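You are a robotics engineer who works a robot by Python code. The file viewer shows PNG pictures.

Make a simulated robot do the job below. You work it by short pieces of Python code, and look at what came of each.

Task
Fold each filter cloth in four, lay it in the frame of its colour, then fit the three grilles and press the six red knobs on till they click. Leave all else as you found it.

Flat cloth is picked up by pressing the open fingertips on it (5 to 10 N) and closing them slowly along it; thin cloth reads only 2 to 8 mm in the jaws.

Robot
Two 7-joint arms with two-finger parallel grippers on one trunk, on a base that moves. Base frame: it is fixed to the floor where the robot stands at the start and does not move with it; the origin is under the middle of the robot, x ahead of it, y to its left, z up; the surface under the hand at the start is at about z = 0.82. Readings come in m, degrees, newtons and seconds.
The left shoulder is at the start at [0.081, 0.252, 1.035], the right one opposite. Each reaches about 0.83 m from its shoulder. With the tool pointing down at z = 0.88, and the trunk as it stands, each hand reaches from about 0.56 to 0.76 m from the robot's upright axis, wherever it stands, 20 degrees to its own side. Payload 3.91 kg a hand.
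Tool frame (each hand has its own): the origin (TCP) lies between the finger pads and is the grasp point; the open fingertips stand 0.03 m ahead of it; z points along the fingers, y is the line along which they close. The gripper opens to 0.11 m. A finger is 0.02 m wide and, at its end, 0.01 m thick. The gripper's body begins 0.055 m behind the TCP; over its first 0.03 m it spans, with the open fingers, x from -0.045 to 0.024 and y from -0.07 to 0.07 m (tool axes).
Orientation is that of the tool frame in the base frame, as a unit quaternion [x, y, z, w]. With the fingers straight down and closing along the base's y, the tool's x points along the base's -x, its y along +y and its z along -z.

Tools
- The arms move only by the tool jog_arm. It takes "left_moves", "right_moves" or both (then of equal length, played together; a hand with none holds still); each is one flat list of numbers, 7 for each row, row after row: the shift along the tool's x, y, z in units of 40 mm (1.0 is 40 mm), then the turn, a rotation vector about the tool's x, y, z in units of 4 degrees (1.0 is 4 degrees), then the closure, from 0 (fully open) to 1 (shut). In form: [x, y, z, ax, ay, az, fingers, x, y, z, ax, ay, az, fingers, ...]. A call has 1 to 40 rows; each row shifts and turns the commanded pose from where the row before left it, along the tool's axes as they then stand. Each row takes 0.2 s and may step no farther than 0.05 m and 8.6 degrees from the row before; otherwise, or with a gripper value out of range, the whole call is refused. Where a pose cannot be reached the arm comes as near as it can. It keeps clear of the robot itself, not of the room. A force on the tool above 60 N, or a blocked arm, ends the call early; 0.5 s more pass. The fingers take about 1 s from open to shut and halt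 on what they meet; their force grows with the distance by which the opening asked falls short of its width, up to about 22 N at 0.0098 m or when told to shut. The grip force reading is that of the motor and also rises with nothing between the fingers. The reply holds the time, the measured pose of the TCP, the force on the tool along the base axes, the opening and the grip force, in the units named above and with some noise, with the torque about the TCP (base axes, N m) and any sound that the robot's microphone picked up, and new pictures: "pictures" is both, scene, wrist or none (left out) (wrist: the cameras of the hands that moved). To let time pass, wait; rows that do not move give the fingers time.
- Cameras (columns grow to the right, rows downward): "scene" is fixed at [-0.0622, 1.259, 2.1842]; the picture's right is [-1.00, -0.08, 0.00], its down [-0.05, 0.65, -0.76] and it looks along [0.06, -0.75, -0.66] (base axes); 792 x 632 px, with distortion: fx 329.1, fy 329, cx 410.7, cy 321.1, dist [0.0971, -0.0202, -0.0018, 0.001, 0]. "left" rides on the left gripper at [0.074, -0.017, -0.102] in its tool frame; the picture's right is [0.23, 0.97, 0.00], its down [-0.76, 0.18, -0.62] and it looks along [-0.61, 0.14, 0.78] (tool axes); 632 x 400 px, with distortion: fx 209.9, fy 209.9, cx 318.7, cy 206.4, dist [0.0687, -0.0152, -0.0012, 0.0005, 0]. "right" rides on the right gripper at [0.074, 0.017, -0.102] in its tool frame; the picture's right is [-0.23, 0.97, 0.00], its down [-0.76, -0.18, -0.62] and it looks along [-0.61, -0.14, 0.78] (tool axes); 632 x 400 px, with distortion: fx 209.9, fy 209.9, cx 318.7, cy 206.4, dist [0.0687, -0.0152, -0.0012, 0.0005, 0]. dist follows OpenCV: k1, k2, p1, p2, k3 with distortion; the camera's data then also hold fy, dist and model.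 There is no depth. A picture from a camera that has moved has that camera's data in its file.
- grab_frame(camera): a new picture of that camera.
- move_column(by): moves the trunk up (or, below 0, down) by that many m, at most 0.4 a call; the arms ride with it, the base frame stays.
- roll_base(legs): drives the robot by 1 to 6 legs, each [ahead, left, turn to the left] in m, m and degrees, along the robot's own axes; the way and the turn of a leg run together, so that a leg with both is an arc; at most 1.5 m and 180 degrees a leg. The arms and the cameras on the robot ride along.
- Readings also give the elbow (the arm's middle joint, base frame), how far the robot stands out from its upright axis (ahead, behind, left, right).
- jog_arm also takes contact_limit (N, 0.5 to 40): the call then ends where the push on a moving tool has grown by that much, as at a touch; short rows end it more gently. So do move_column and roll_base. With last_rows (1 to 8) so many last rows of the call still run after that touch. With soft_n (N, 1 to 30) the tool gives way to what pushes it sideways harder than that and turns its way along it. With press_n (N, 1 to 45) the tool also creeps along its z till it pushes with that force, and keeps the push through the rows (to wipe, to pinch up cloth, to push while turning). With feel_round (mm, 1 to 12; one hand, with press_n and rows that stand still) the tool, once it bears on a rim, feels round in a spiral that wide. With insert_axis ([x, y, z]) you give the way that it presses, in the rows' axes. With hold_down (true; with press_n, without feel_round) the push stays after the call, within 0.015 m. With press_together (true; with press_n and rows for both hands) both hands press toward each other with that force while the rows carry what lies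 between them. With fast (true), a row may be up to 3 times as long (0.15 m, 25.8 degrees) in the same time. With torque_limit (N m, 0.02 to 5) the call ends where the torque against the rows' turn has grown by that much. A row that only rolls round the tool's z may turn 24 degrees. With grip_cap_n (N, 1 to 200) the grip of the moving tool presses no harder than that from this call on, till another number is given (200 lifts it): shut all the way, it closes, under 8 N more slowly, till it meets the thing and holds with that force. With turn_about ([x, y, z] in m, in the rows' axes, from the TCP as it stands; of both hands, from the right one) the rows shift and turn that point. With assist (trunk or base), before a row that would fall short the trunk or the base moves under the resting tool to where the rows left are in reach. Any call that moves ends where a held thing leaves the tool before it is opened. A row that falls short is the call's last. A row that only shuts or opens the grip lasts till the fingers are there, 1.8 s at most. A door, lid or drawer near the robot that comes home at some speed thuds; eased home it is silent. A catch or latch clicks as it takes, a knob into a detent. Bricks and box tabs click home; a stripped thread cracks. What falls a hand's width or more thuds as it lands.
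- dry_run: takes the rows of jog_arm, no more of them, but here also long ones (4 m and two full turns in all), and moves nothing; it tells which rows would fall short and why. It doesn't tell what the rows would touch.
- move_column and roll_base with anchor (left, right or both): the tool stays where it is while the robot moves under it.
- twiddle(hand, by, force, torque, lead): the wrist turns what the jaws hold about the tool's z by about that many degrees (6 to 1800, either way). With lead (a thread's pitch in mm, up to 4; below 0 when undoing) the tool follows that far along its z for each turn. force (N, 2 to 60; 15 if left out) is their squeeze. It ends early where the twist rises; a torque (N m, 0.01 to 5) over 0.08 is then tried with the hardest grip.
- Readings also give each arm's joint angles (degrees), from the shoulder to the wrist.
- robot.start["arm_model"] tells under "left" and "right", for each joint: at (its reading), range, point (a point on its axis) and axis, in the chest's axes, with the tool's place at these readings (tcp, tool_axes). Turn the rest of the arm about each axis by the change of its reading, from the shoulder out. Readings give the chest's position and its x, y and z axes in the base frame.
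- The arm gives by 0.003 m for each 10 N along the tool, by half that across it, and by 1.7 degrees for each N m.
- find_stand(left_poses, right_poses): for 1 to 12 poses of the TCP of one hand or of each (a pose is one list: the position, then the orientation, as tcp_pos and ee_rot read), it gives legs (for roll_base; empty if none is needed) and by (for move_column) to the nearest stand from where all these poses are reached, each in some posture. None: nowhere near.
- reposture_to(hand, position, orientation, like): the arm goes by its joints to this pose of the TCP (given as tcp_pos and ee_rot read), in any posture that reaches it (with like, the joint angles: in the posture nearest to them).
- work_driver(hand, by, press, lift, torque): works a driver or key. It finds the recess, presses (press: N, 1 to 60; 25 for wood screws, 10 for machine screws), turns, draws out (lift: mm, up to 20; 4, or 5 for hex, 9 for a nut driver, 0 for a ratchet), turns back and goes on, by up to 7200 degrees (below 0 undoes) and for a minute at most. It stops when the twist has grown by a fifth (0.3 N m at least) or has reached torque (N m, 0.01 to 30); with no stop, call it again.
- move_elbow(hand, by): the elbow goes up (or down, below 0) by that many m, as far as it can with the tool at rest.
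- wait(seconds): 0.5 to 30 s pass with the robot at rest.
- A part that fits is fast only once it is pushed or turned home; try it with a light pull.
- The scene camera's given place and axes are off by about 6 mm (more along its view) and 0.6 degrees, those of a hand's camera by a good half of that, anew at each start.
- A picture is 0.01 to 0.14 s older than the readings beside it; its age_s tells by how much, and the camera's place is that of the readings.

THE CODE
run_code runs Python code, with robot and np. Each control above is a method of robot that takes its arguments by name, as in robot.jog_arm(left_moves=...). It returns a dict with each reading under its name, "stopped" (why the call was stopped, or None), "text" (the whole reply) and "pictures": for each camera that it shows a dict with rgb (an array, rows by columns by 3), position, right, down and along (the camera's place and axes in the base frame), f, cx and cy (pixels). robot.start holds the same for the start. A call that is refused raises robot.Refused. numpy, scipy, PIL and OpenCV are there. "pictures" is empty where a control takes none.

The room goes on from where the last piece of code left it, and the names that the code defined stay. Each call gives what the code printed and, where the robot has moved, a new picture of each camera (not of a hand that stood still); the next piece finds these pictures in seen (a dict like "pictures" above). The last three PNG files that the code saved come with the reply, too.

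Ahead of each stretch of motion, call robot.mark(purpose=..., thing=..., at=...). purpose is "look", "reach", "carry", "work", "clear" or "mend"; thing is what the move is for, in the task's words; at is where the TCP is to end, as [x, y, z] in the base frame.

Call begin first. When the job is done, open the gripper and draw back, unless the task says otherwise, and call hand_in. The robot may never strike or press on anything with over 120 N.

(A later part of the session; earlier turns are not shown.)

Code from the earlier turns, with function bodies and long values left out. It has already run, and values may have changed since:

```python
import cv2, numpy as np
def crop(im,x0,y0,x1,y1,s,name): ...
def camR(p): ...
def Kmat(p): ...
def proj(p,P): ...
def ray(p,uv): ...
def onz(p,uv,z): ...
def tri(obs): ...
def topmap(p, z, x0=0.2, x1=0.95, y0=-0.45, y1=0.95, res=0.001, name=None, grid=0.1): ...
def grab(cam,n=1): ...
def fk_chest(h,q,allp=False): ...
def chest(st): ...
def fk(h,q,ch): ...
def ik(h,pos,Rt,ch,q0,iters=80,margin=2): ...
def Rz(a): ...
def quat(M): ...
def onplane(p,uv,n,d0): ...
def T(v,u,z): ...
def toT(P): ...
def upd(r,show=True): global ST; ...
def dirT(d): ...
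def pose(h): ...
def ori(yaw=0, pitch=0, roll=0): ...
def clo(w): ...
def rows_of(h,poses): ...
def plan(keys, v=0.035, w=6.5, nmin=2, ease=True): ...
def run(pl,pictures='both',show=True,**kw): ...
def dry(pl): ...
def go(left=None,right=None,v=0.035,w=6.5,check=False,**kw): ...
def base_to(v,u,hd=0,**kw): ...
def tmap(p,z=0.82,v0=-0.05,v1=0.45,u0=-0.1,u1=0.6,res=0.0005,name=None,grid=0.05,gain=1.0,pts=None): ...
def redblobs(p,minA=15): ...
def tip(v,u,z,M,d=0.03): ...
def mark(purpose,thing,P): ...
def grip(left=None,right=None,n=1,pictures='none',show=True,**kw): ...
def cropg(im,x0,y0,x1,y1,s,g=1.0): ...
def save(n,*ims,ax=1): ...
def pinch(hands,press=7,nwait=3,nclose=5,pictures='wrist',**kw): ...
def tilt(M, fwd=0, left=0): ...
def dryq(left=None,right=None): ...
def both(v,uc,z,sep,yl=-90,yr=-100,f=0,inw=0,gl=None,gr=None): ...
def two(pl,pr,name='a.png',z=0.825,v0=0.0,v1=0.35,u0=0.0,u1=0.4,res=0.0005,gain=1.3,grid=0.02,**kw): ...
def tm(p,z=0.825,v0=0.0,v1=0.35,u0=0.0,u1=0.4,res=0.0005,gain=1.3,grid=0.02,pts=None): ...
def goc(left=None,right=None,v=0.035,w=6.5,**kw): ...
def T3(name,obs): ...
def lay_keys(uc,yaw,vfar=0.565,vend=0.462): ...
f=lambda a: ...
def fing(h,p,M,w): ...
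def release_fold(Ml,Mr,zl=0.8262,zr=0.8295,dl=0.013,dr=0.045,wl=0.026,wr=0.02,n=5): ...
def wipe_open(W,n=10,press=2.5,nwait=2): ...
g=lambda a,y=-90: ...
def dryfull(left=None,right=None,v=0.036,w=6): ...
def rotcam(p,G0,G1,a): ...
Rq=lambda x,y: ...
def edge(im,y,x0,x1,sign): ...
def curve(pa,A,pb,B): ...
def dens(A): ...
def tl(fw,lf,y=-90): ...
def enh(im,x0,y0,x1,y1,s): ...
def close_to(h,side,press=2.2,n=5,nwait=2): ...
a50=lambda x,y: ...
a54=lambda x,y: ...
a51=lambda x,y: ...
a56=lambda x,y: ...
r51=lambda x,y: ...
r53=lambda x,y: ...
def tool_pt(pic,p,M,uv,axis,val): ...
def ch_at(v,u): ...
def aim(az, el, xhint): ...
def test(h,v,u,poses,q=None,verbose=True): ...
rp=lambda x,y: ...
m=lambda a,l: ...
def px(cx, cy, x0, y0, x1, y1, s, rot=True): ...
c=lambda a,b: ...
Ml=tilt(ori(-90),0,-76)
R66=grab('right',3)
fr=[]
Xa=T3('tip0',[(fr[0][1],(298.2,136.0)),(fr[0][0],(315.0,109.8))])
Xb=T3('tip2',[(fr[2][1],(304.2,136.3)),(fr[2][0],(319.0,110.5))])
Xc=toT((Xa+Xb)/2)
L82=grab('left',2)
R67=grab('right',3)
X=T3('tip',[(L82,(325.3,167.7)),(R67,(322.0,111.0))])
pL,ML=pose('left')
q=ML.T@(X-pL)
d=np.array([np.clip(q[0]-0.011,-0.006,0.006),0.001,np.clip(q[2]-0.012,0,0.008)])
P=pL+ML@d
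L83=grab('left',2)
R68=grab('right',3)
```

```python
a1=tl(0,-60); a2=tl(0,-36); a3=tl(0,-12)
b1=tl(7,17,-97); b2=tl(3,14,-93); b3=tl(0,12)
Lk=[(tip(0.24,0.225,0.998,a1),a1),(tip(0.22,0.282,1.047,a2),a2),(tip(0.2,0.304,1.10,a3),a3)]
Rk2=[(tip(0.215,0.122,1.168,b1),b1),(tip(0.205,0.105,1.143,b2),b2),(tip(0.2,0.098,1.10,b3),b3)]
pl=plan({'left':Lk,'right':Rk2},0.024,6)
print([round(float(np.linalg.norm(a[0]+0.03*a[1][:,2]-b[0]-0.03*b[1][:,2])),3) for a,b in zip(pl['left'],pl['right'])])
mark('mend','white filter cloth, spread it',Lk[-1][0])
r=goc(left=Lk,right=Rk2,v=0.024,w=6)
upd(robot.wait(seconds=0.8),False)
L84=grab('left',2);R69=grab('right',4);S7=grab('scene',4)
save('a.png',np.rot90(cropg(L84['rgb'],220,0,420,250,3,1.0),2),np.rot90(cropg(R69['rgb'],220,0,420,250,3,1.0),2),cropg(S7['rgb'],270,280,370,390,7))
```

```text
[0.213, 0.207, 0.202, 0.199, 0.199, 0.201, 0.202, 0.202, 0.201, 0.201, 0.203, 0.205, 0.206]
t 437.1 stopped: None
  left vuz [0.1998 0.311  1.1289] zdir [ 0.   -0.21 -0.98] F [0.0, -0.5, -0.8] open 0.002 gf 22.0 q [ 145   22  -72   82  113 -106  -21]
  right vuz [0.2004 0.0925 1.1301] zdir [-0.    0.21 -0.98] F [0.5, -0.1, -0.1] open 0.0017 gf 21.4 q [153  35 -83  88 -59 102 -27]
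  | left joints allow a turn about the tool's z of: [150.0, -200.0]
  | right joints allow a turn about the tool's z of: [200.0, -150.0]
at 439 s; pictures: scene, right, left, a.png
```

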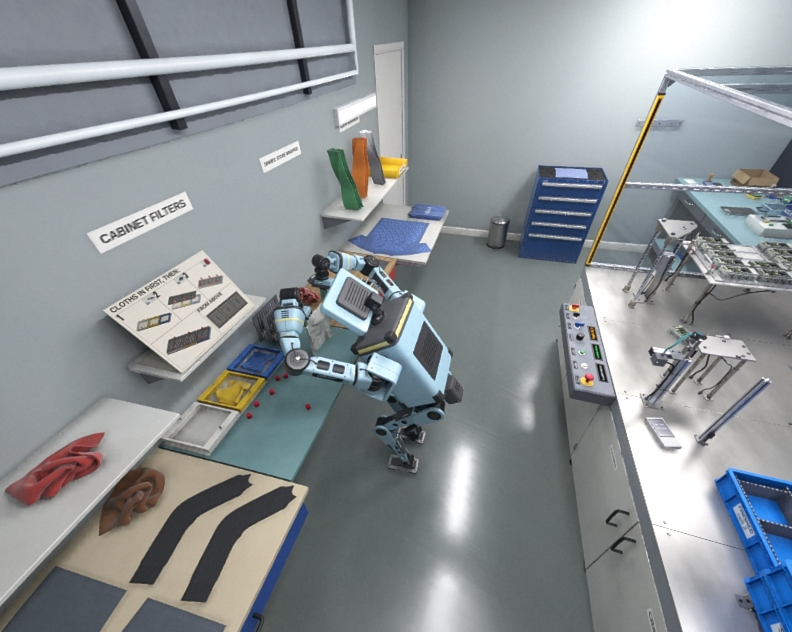

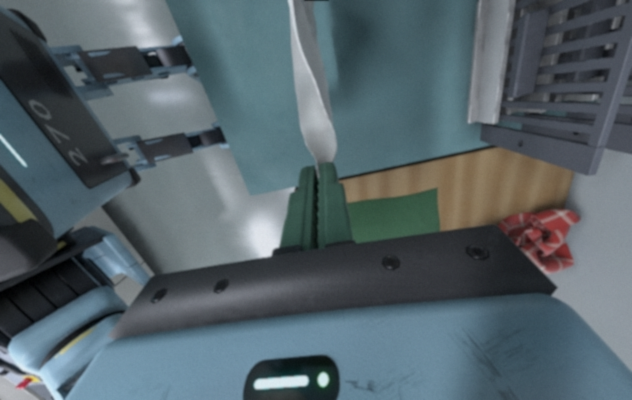

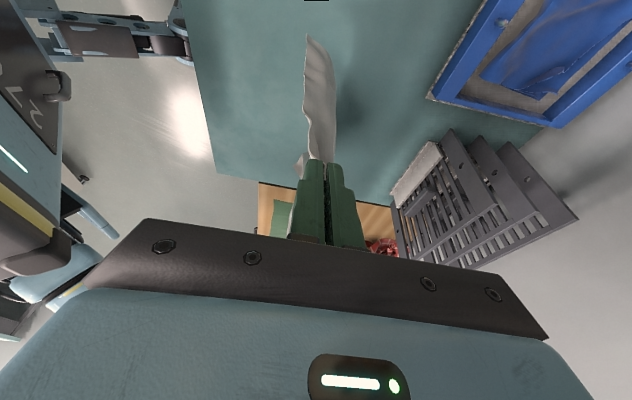

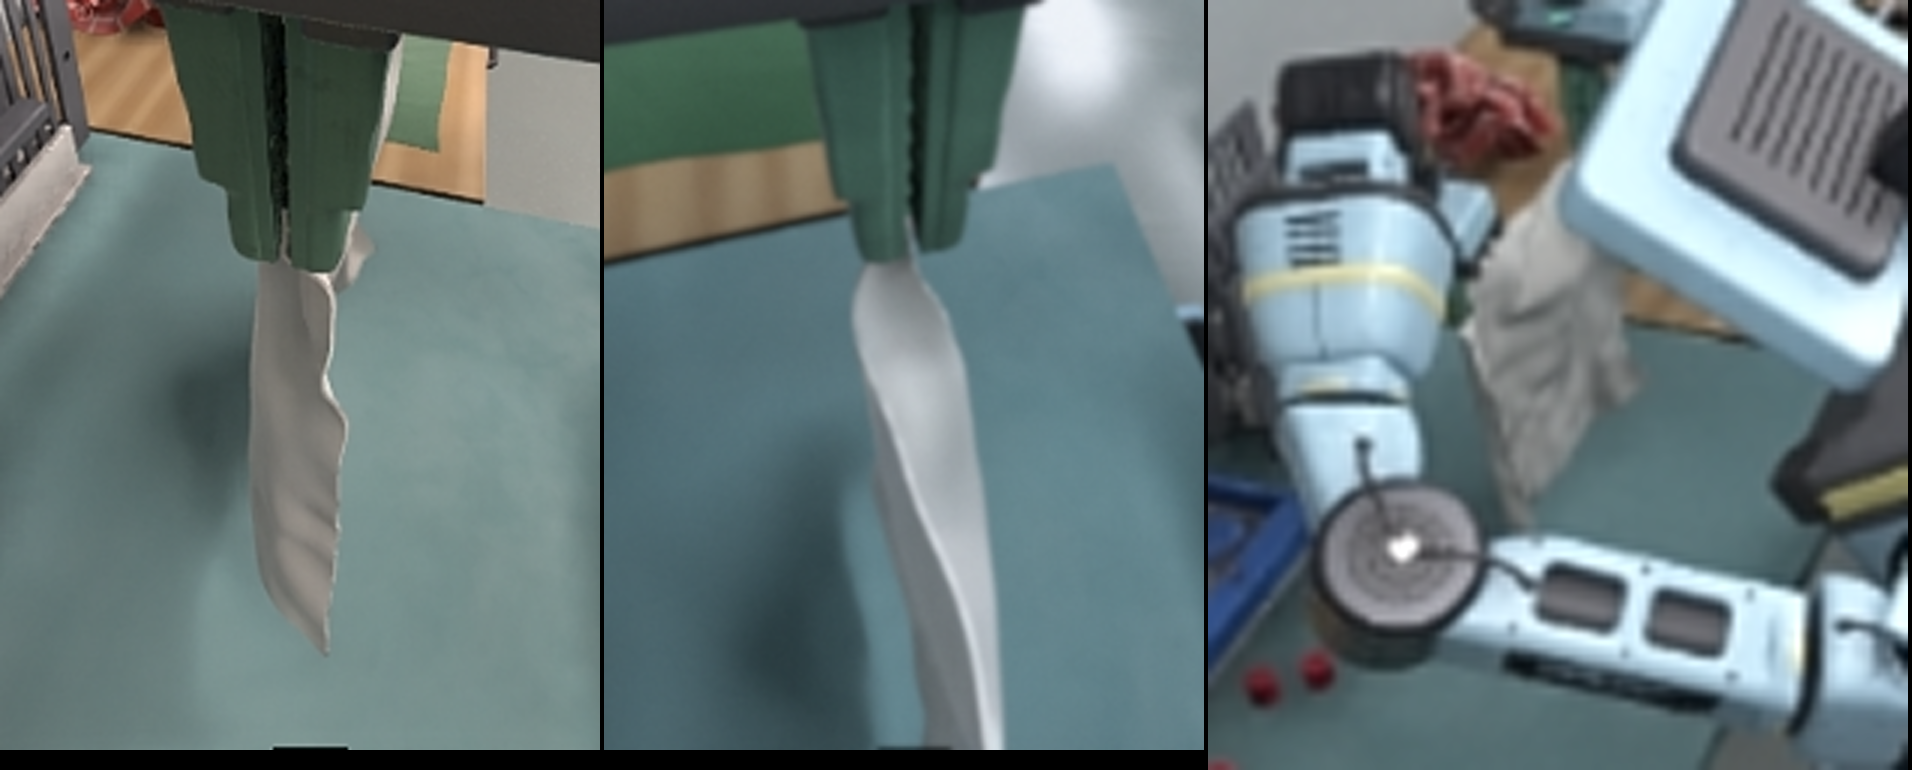

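```python
sp=0.216
seq=[both(0.13,0.2,1.08,sp,inw=18,yr=-90),both(0.085,0.2,1.058,sp,inw=21,yr=-90),both(0.118,0.2,1.012,sp,inw=18,yr=-90),both(0.205,0.2,0.922,sp,inw=9,yr=-90),both(0.275,0.2,0.863,sp,inw=4,yr=-90),both(0.32,0.2,0.85,sp,inw=4,yr=-90)]
kl=[s[0] for s in seq];kr=[s[1] for s in seq]
mark('mend','white filter cloth, lay it flat',kl[-1][0])
r=goc(left=kl,right=kr,v=0.025)
L85=grab('left',3);R70=grab('right',4);S8=grab('scene',5)
two(L85,R70,v1=0.38,gain=1.0)
crop(S8['rgb'],260,270,390,400,6,'b.png')
```

```text
t 443.3 stopped: None
  left vuz [0.3199 0.3093 0.8804] zdir [ 0.   -0.07 -1.  ] F [0.0, -0.5, -0.6] open 0.002 gf 22.0 q [125  14 -87  67  93 -90 -38]
  right vuz [0.3205 0.0892 0.8796] zdir [-0.    0.07 -1.  ] F [0.7, 0.2, 0.0] open 0.0017 gf 22.1 q [131  27 -98  76 -80  85 -41]
  | left joints allow a turn about the tool's z of: [130.0, -210.0]
  | right joints allow a turn about the tool's z of: [230.0, -130.0]
at 443 s; pictures: scene, right, left, a.png, b.png
```

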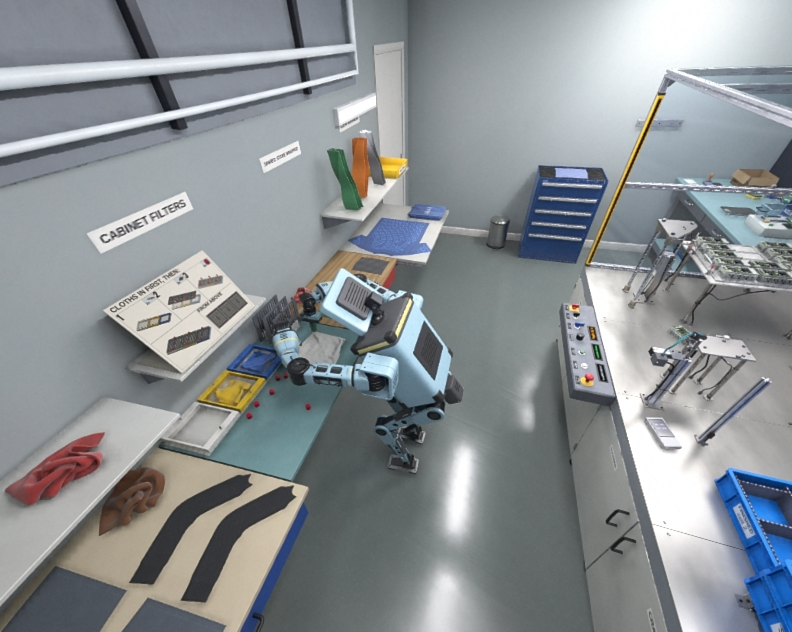

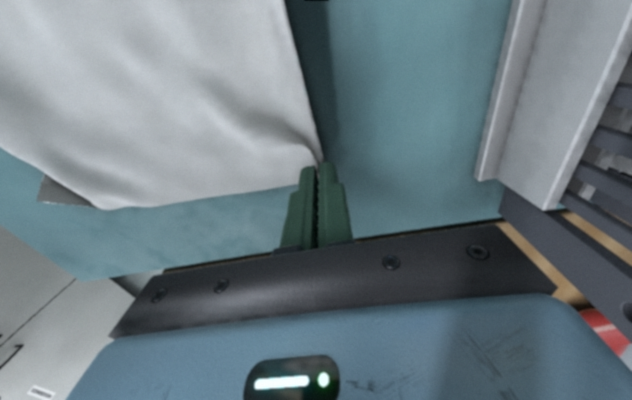

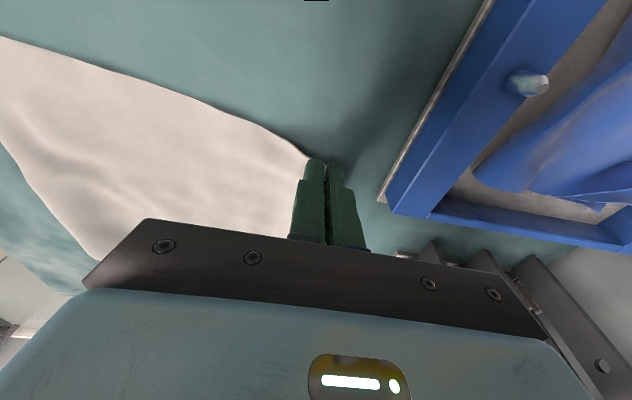

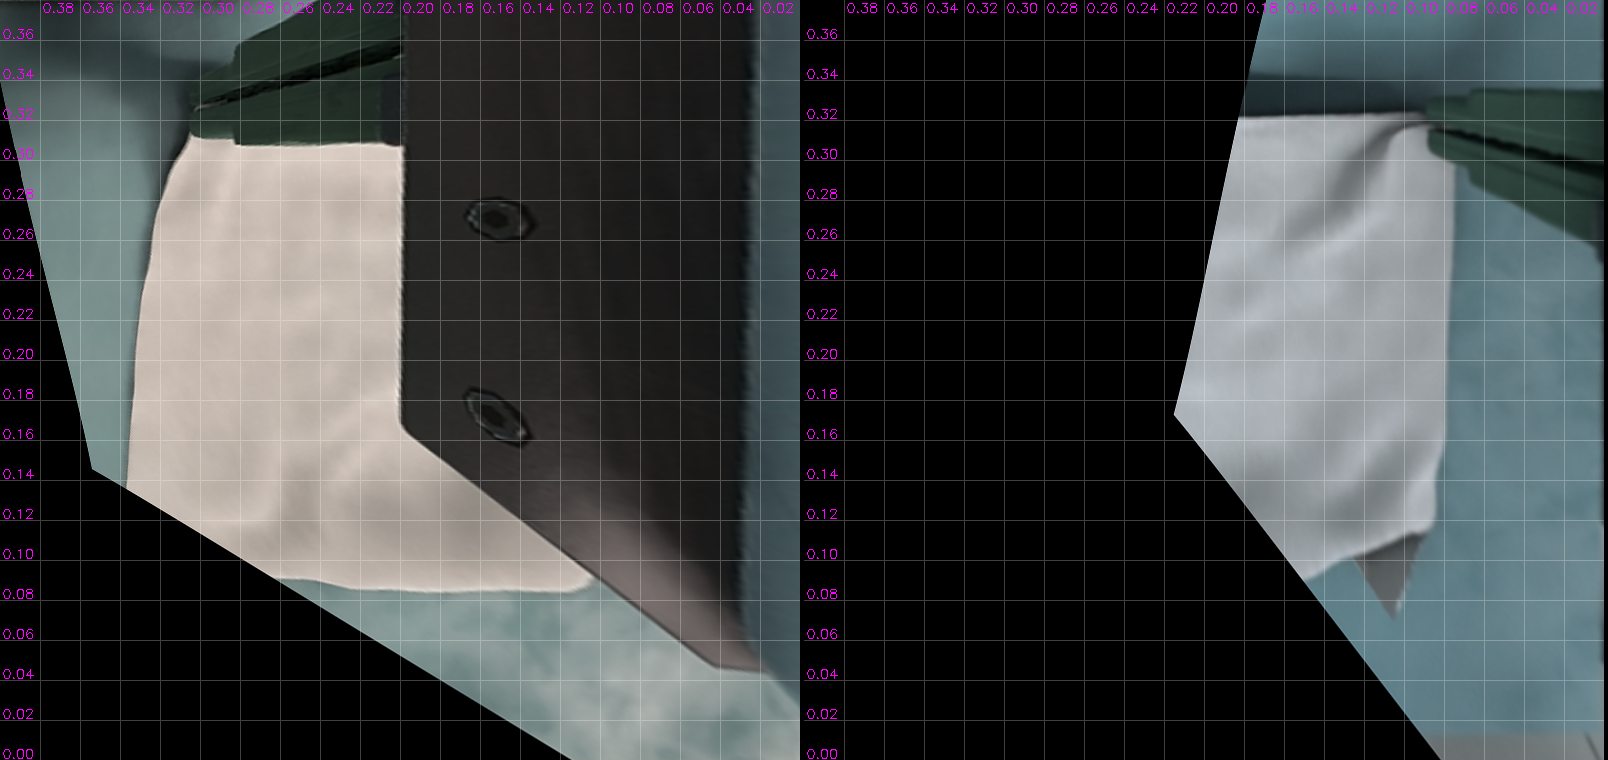

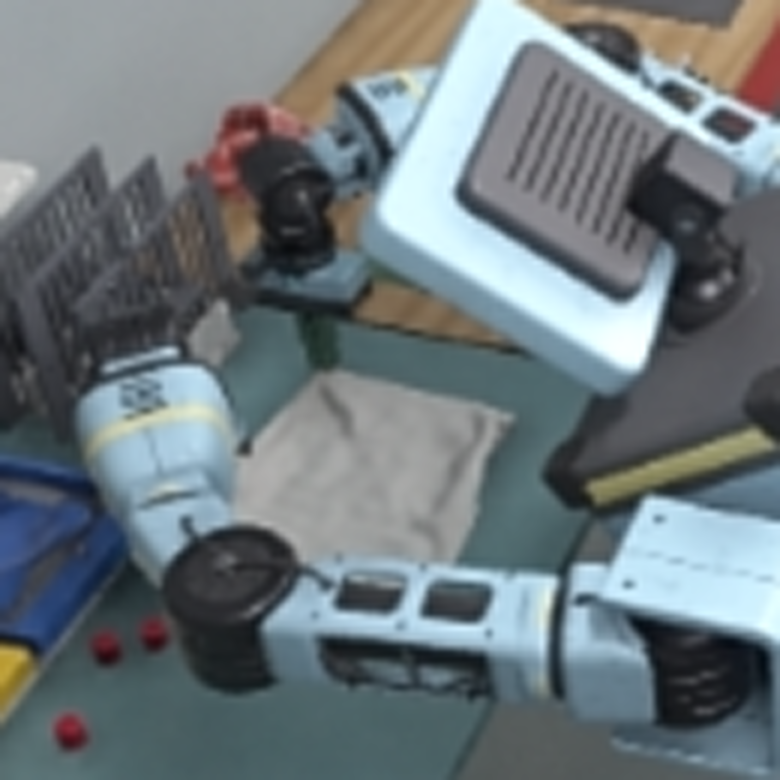

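```python
R70=grab('right',8); S8=grab('scene',10)
save('a.png',np.rot90(cropg(R70['rgb'],0,90,200,250,6,0.8),2))
save('b.png',enh(S8['rgb'],305,325,355,370,20))
print(toT(R70['position']),toT(L85['position']))
```

```text
[0.3371 0.1559 0.9851] [0.3027 0.391  0.9753]
at 443 s; pictures: a.png, b.png
```

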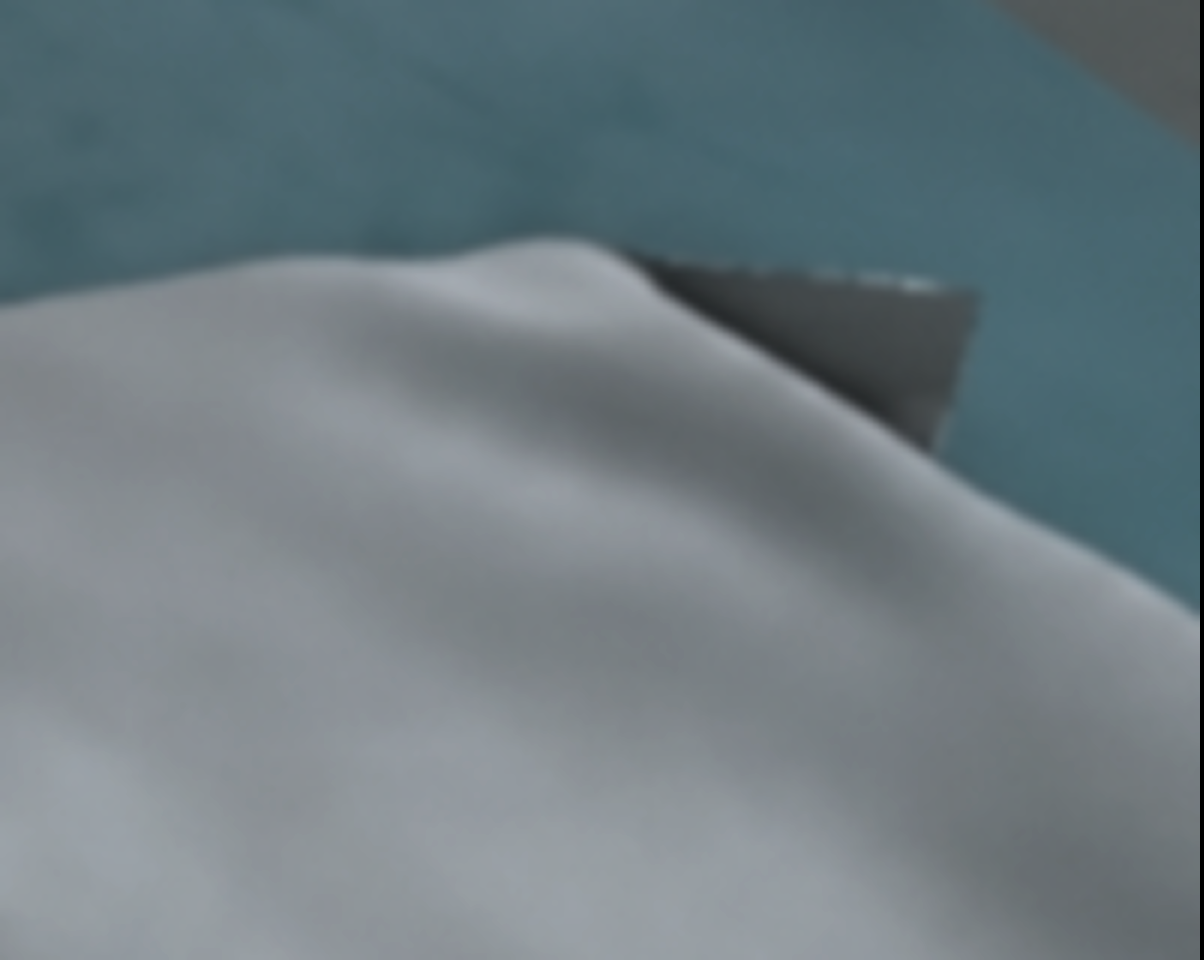

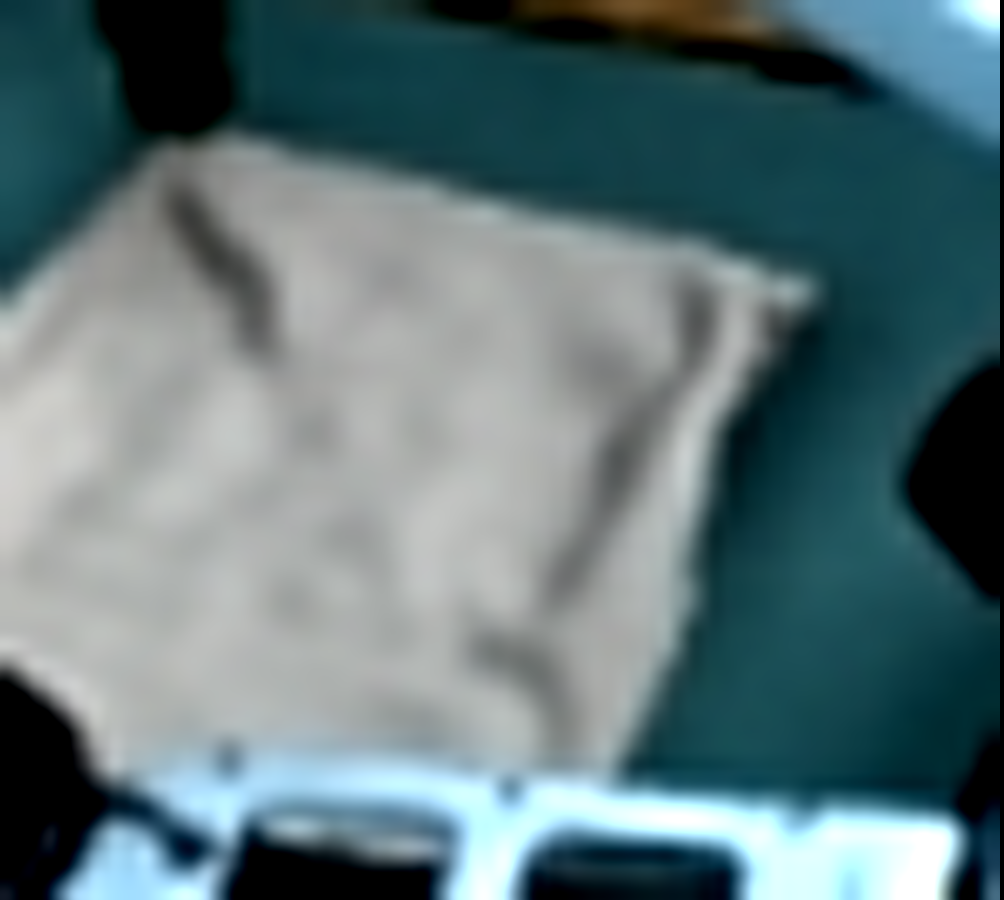

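```python
kl=[(tip(0.296,0.312,0.893,tl(4,-5)),tl(4,-5)),(tip(0.24,0.317,0.922,tl(8,-7)),tl(8,-7)),(tip(0.19,0.321,0.898,tl(10,-8)),tl(10,-8))]
kr=[(tip(0.296,0.094,0.893,tl(3,5)),tl(3,5)),(tip(0.24,0.096,0.922,tl(5,6)),tl(5,6)),(tip(0.19,0.098,0.898,tl(5,6)),tl(5,6))]
mark('work','white filter cloth, first fold',tip(0.115,0.322,0.836,tl(14,-6)))
r=goc(left=kl,right=kr,v=0.022)
L86=grab('left',3);R71=grab('right',5)
two(L86,R71,v0=0.04,v1=0.3,u0=0.02,u1=0.40,gain=1.0)
save('b.png',np.rot90(cropg(L86['rgb'],150,40,400,250,3.5,1.0),2),np.rot90(cropg(R71['rgb'],100,0,350,210,3.5,0.9),2))
```

```text
t 445.8 stopped: None
  left vuz [0.1852 0.3243 0.9274] zdir [ 0.17 -0.14 -0.98] F [-0.3, -2.5, -0.9] open 0.002 gf 22.4 q [129  32 -83 113  90 -88 -10]
  right vuz [0.1866 0.0952 0.9282] zdir [ 0.09  0.11 -0.99] F [0.8, 1.8, 0.2] open 0.0017 gf 21.8 q [139  41 -95 114 -80  83 -17]
  | left joints allow a turn about the tool's z of: [160.0, -180.0]
  | right joints allow a turn about the tool's z of: [190.0, -150.0]
at 446 s; pictures: scene, right, left, a.png, b.png
```

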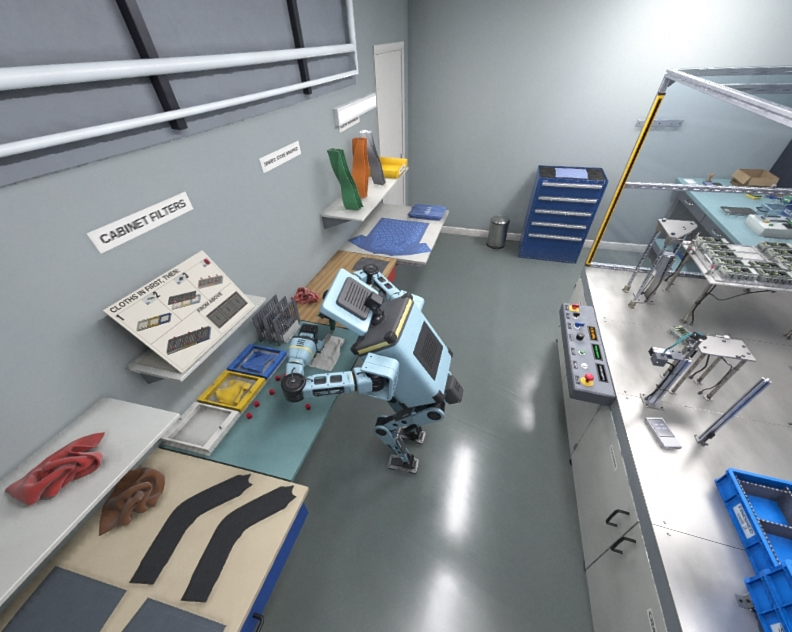

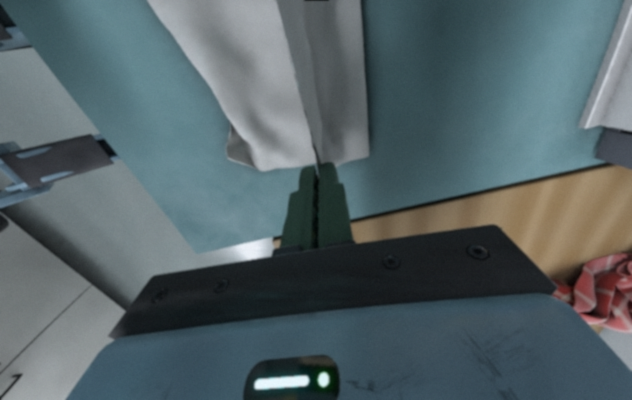

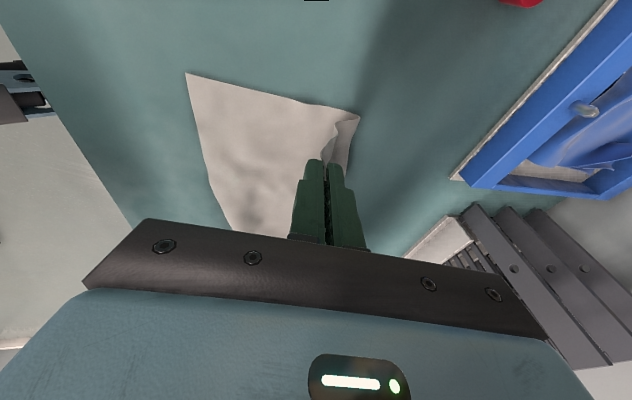

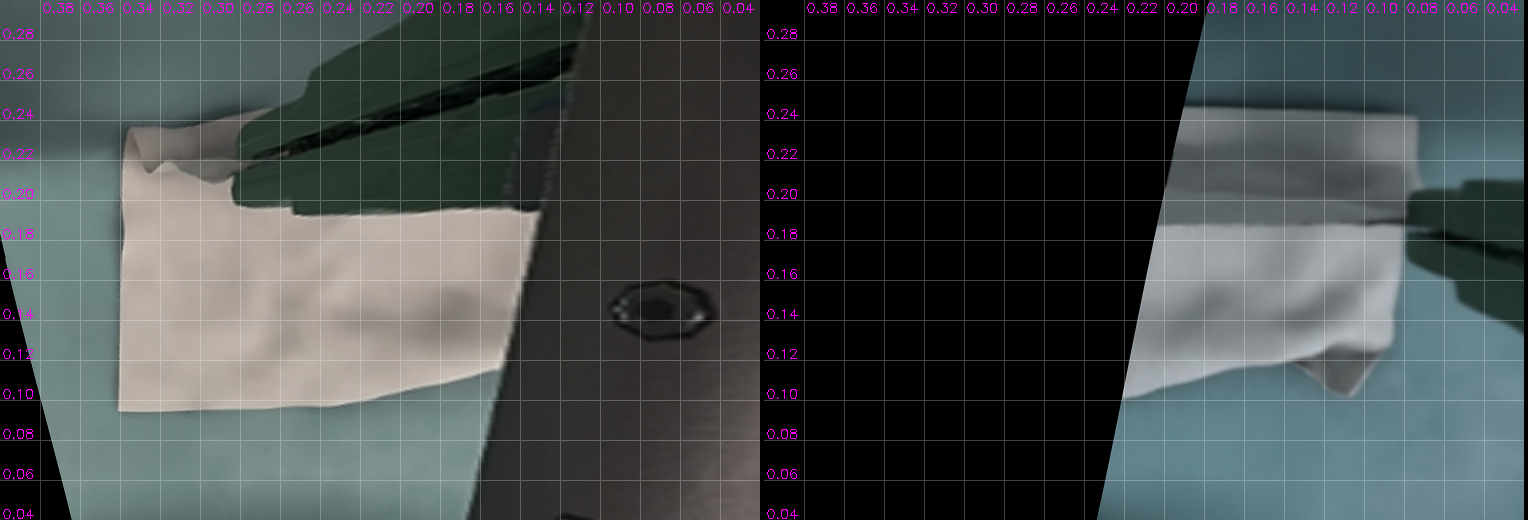

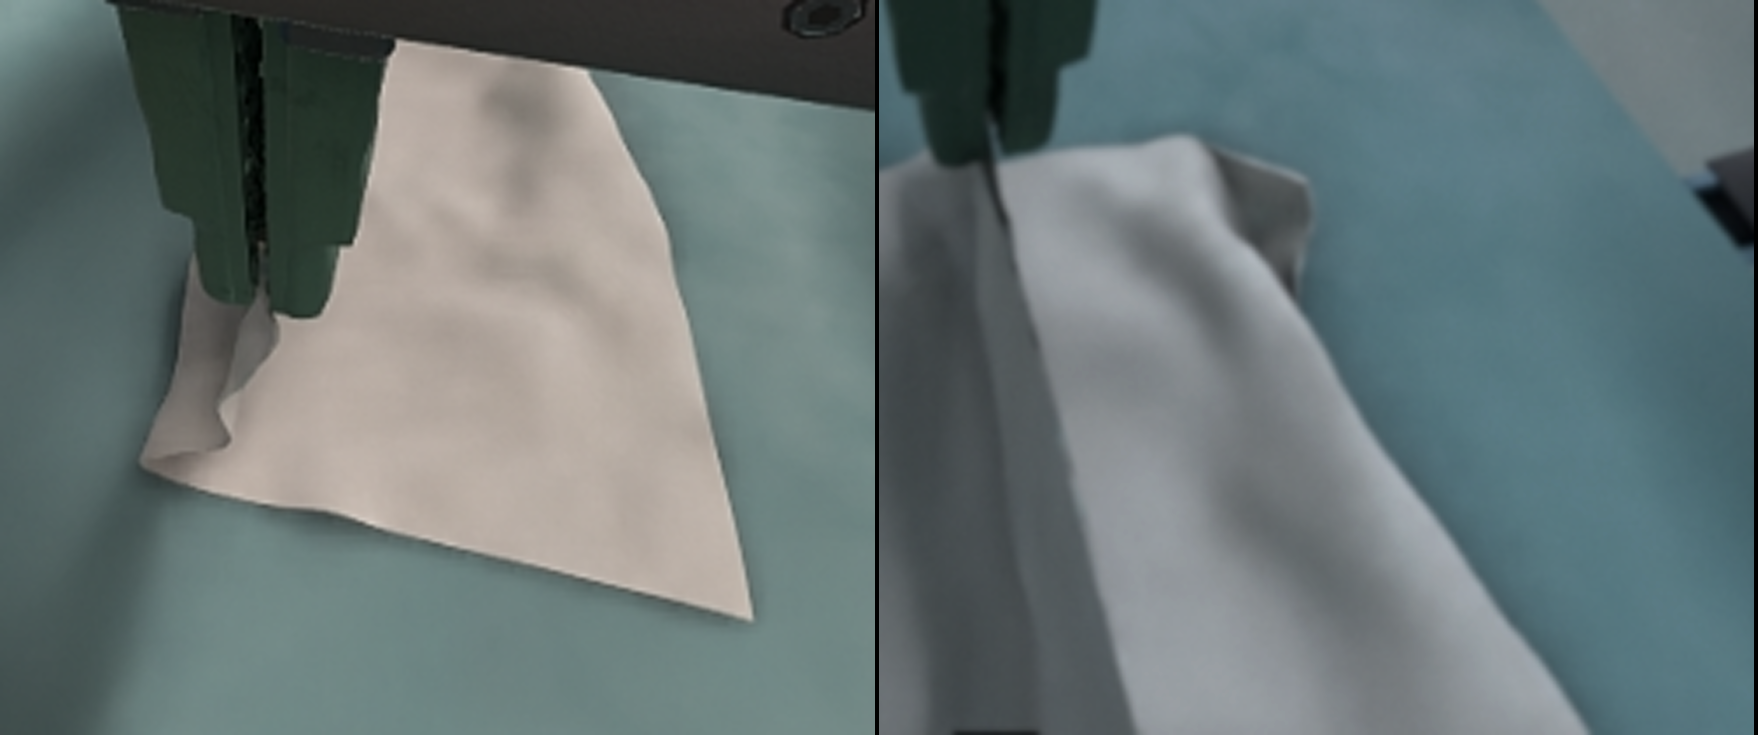

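```python
sp=0.216
seq=[both(0.165,0.205,0.98,sp,inw=12,yr=-90),both(0.12,0.2,1.07,sp,inw=19,yr=-90),both(0.09,0.2,1.09,sp,inw=22,yr=-90)]
seq2=[both(0.10,0.2,1.078,sp,inw=21,yr=-90),both(0.138,0.2,1.05,sp,inw=18,yr=-90),both(0.20,0.2,0.995,sp,inw=13,yr=-90),both(0.265,0.2,0.935,sp,inw=7,yr=-90),both(0.305,0.2,0.895,sp,inw=5,yr=-90)]
print(dryfull(left=[s[0] for s in seq+seq2],right=[s[1] for s in seq+seq2],v=0.03))
mark('mend','white filter cloth, lay it flat again',seq2[-1][0][0])
r=goc(left=[s[0] for s in seq],right=[s[1] for s in seq],v=0.025,show=False,pictures='none')
upd(robot.wait(seconds=1.0),False)
a=np.rot90(cropg(grab('left',1)['rgb'],220,0,420,250,3,1.0),2); b=np.rot90(cropg(grab('right',2)['rgb'],220,0,420,250,3,1.0),2)
r=goc(left=[s[0] for s in seq2],right=[s[1] for s in seq2],v=0.022)
L87=grab('left',3);R72=grab('right',4);S8=grab('scene',5)
two(L87,R72,v1=0.38,gain=1.0)
save('b.png',a,b,cropg(S8['rgb'],290,310,360,380,10))
```

```text
(19, 'every row is in reach')
t 453.8 stopped: None
  left vuz [0.305  0.3104 0.9256] zdir [-0.   -0.08 -1.  ] F [-0.1, -0.5, -1.0] open 0.002 gf 21.8 q [129  16 -85  71  96 -94 -36]
  right vuz [0.3049 0.0891 0.9252] zdir [ 0.    0.09 -1.  ] F [0.7, 0.1, 0.0] open 0.0017 gf 21.9 q [135  29 -96  80 -77  88 -39]
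  | left joints allow a turn about the tool's z of: [130.0, -210.0]
  | right joints allow a turn about the tool's z of: [230.0, -130.0]
at 454 s; pictures: scene, right, left, a.png, b.png
```

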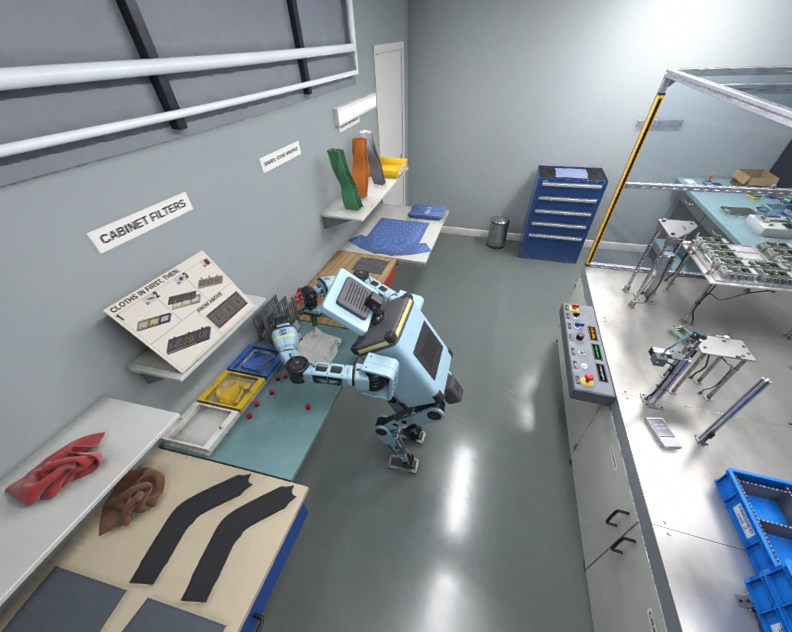

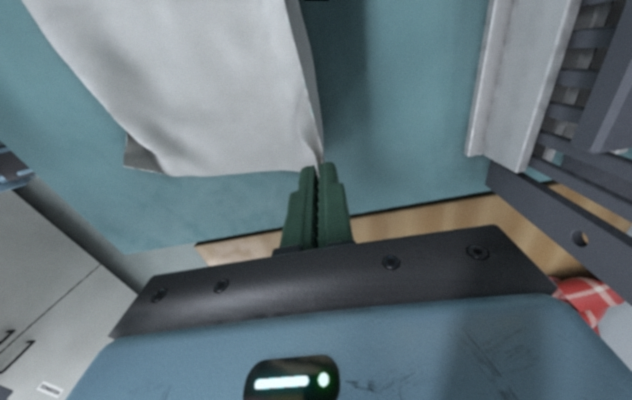

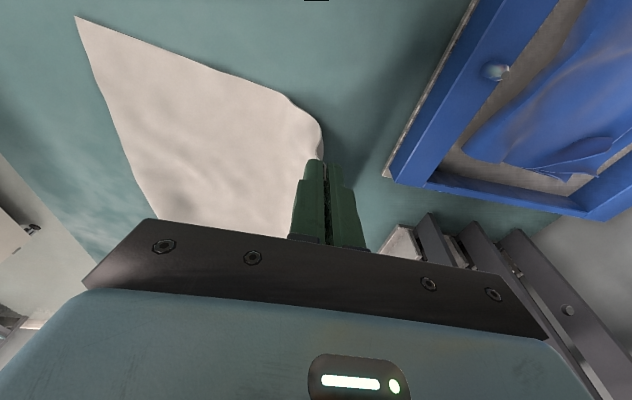

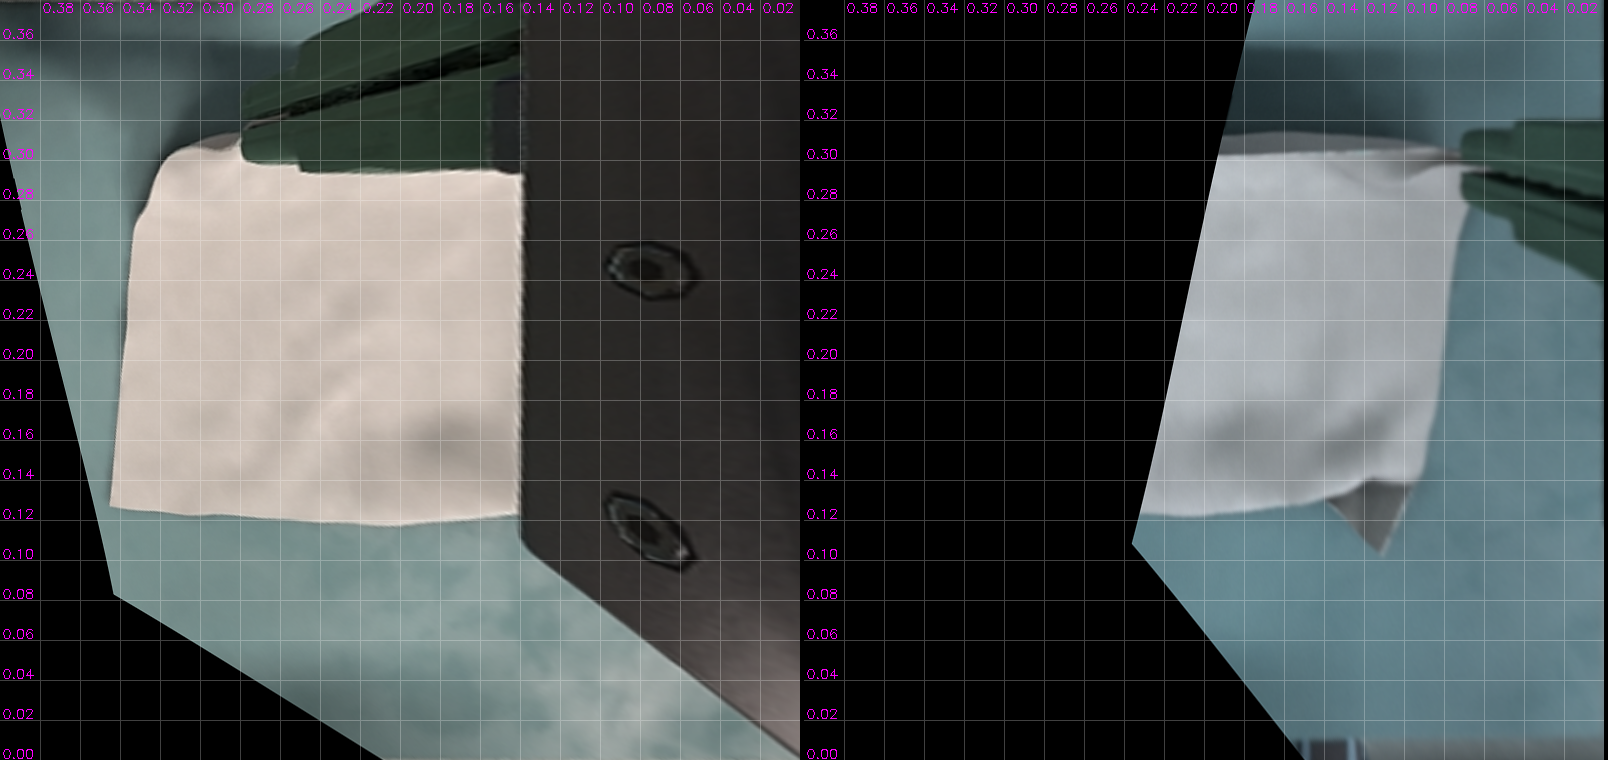

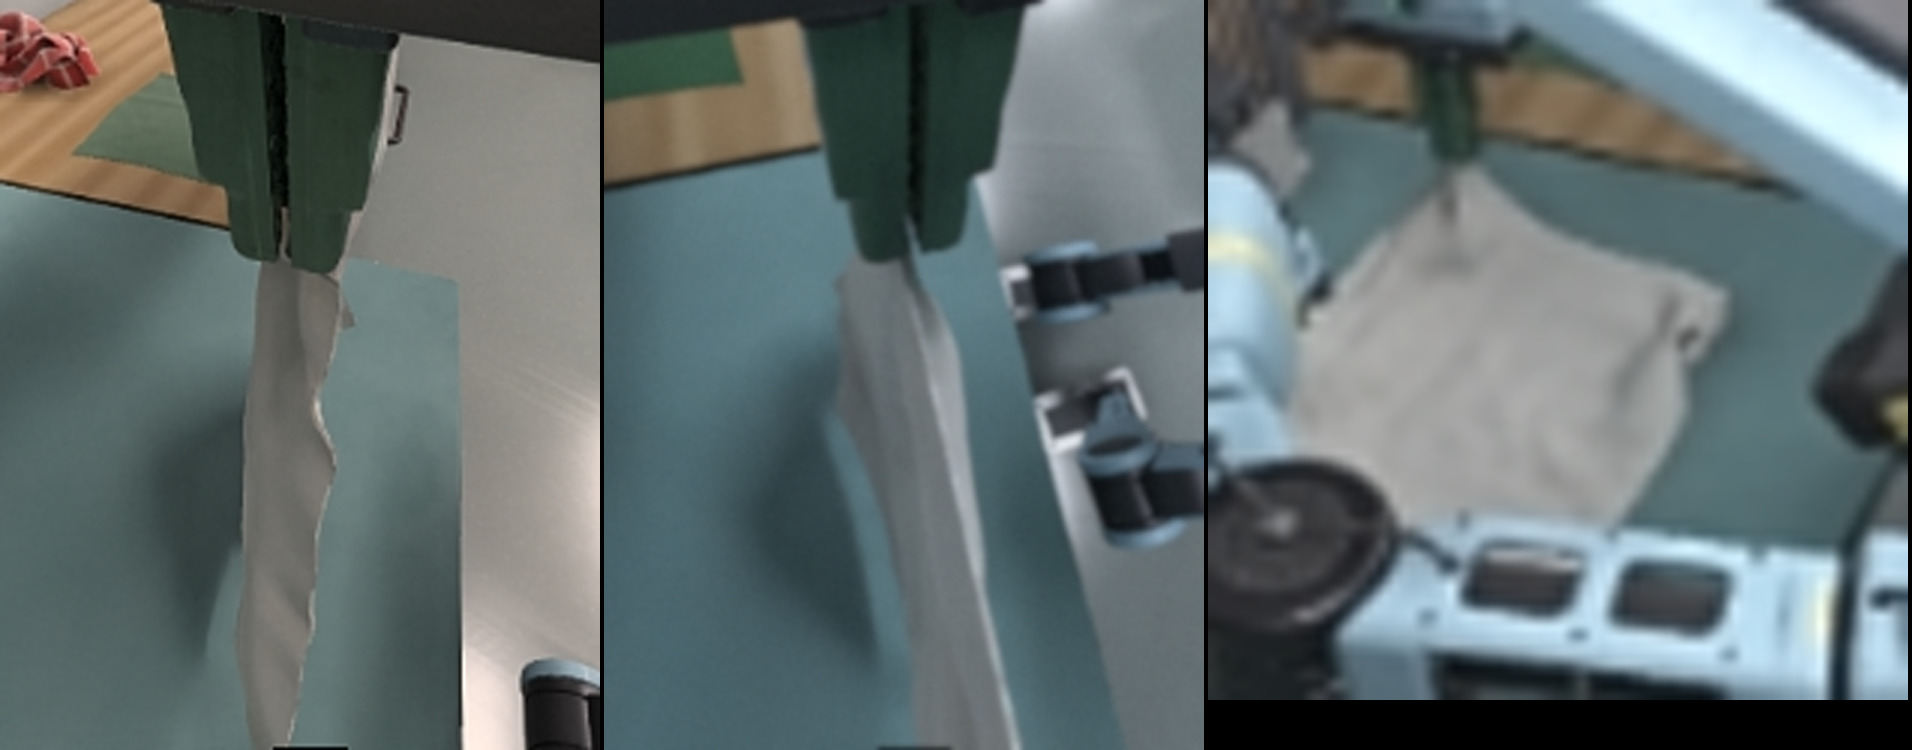

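```python
kl=[(tip(0.28,0.320,0.922,tl(4,-5)),tl(4,-5)),(tip(0.235,0.328,0.915,tl(8,-6)),tl(8,-6)),(tip(0.18,0.332,0.872,tl(12,-6)),tl(12,-6)),(tip(0.152,0.333,0.846,tl(16,-5)),tl(16,-5)),(tip(0.149,0.333,0.836,tl(18,-5)),tl(18,-5))]
kr=[(tip(0.28,0.102,0.922,tl(2,5)),tl(2,5)),(tip(0.235,0.110,0.915,tl(2,5)),tl(2,5)),(tip(0.175,0.114,0.875,tl(1,4)),tl(1,4)),(tip(0.149,0.115,0.853,tl(0,3)),tl(0,3)),(tip(0.151,0.115,0.842,tl(0,3)),tl(0,3))]
mark('work','white filter cloth, first fold',kl[-1][0])
r=goc(left=kl,right=kr,v=[0.02,0.022,0.02,0.014,0.007])
L88=grab('left',3);R73=grab('right',5)
two(L88,R73,v0=0.06,v1=0.3,u0=0.04,u1=0.40,gain=1.0,z=0.828)
save('b.png',np.rot90(cropg(L88['rgb'],200,40,460,250,3.5,1.0),2),np.rot90(cropg(R73['rgb'],200,20,460,230,3.5,1.0),2))
```

```text
t 457.0 stopped: None
  left vuz [0.1398 0.3353 0.8642] zdir [ 0.31 -0.09 -0.95] F [-0.2, -0.9, -0.8] open 0.002 gf 22.2 q [124  35 -90 129  72 -86   3]
  right vuz [0.1512 0.1132 0.8724] zdir [ 0.    0.06 -1.  ] F [0.5, 0.1, 0.1] open 0.0017 gf 22.2 q [134  38 -98 118 -83  81 -10]
  | left joints allow a turn about the tool's z of: [180.0, -180.0]
  | right joints allow a turn about the tool's z of: [180.0, -160.0]
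at 457 s; pictures: scene, right, left, a.png, b.png
```

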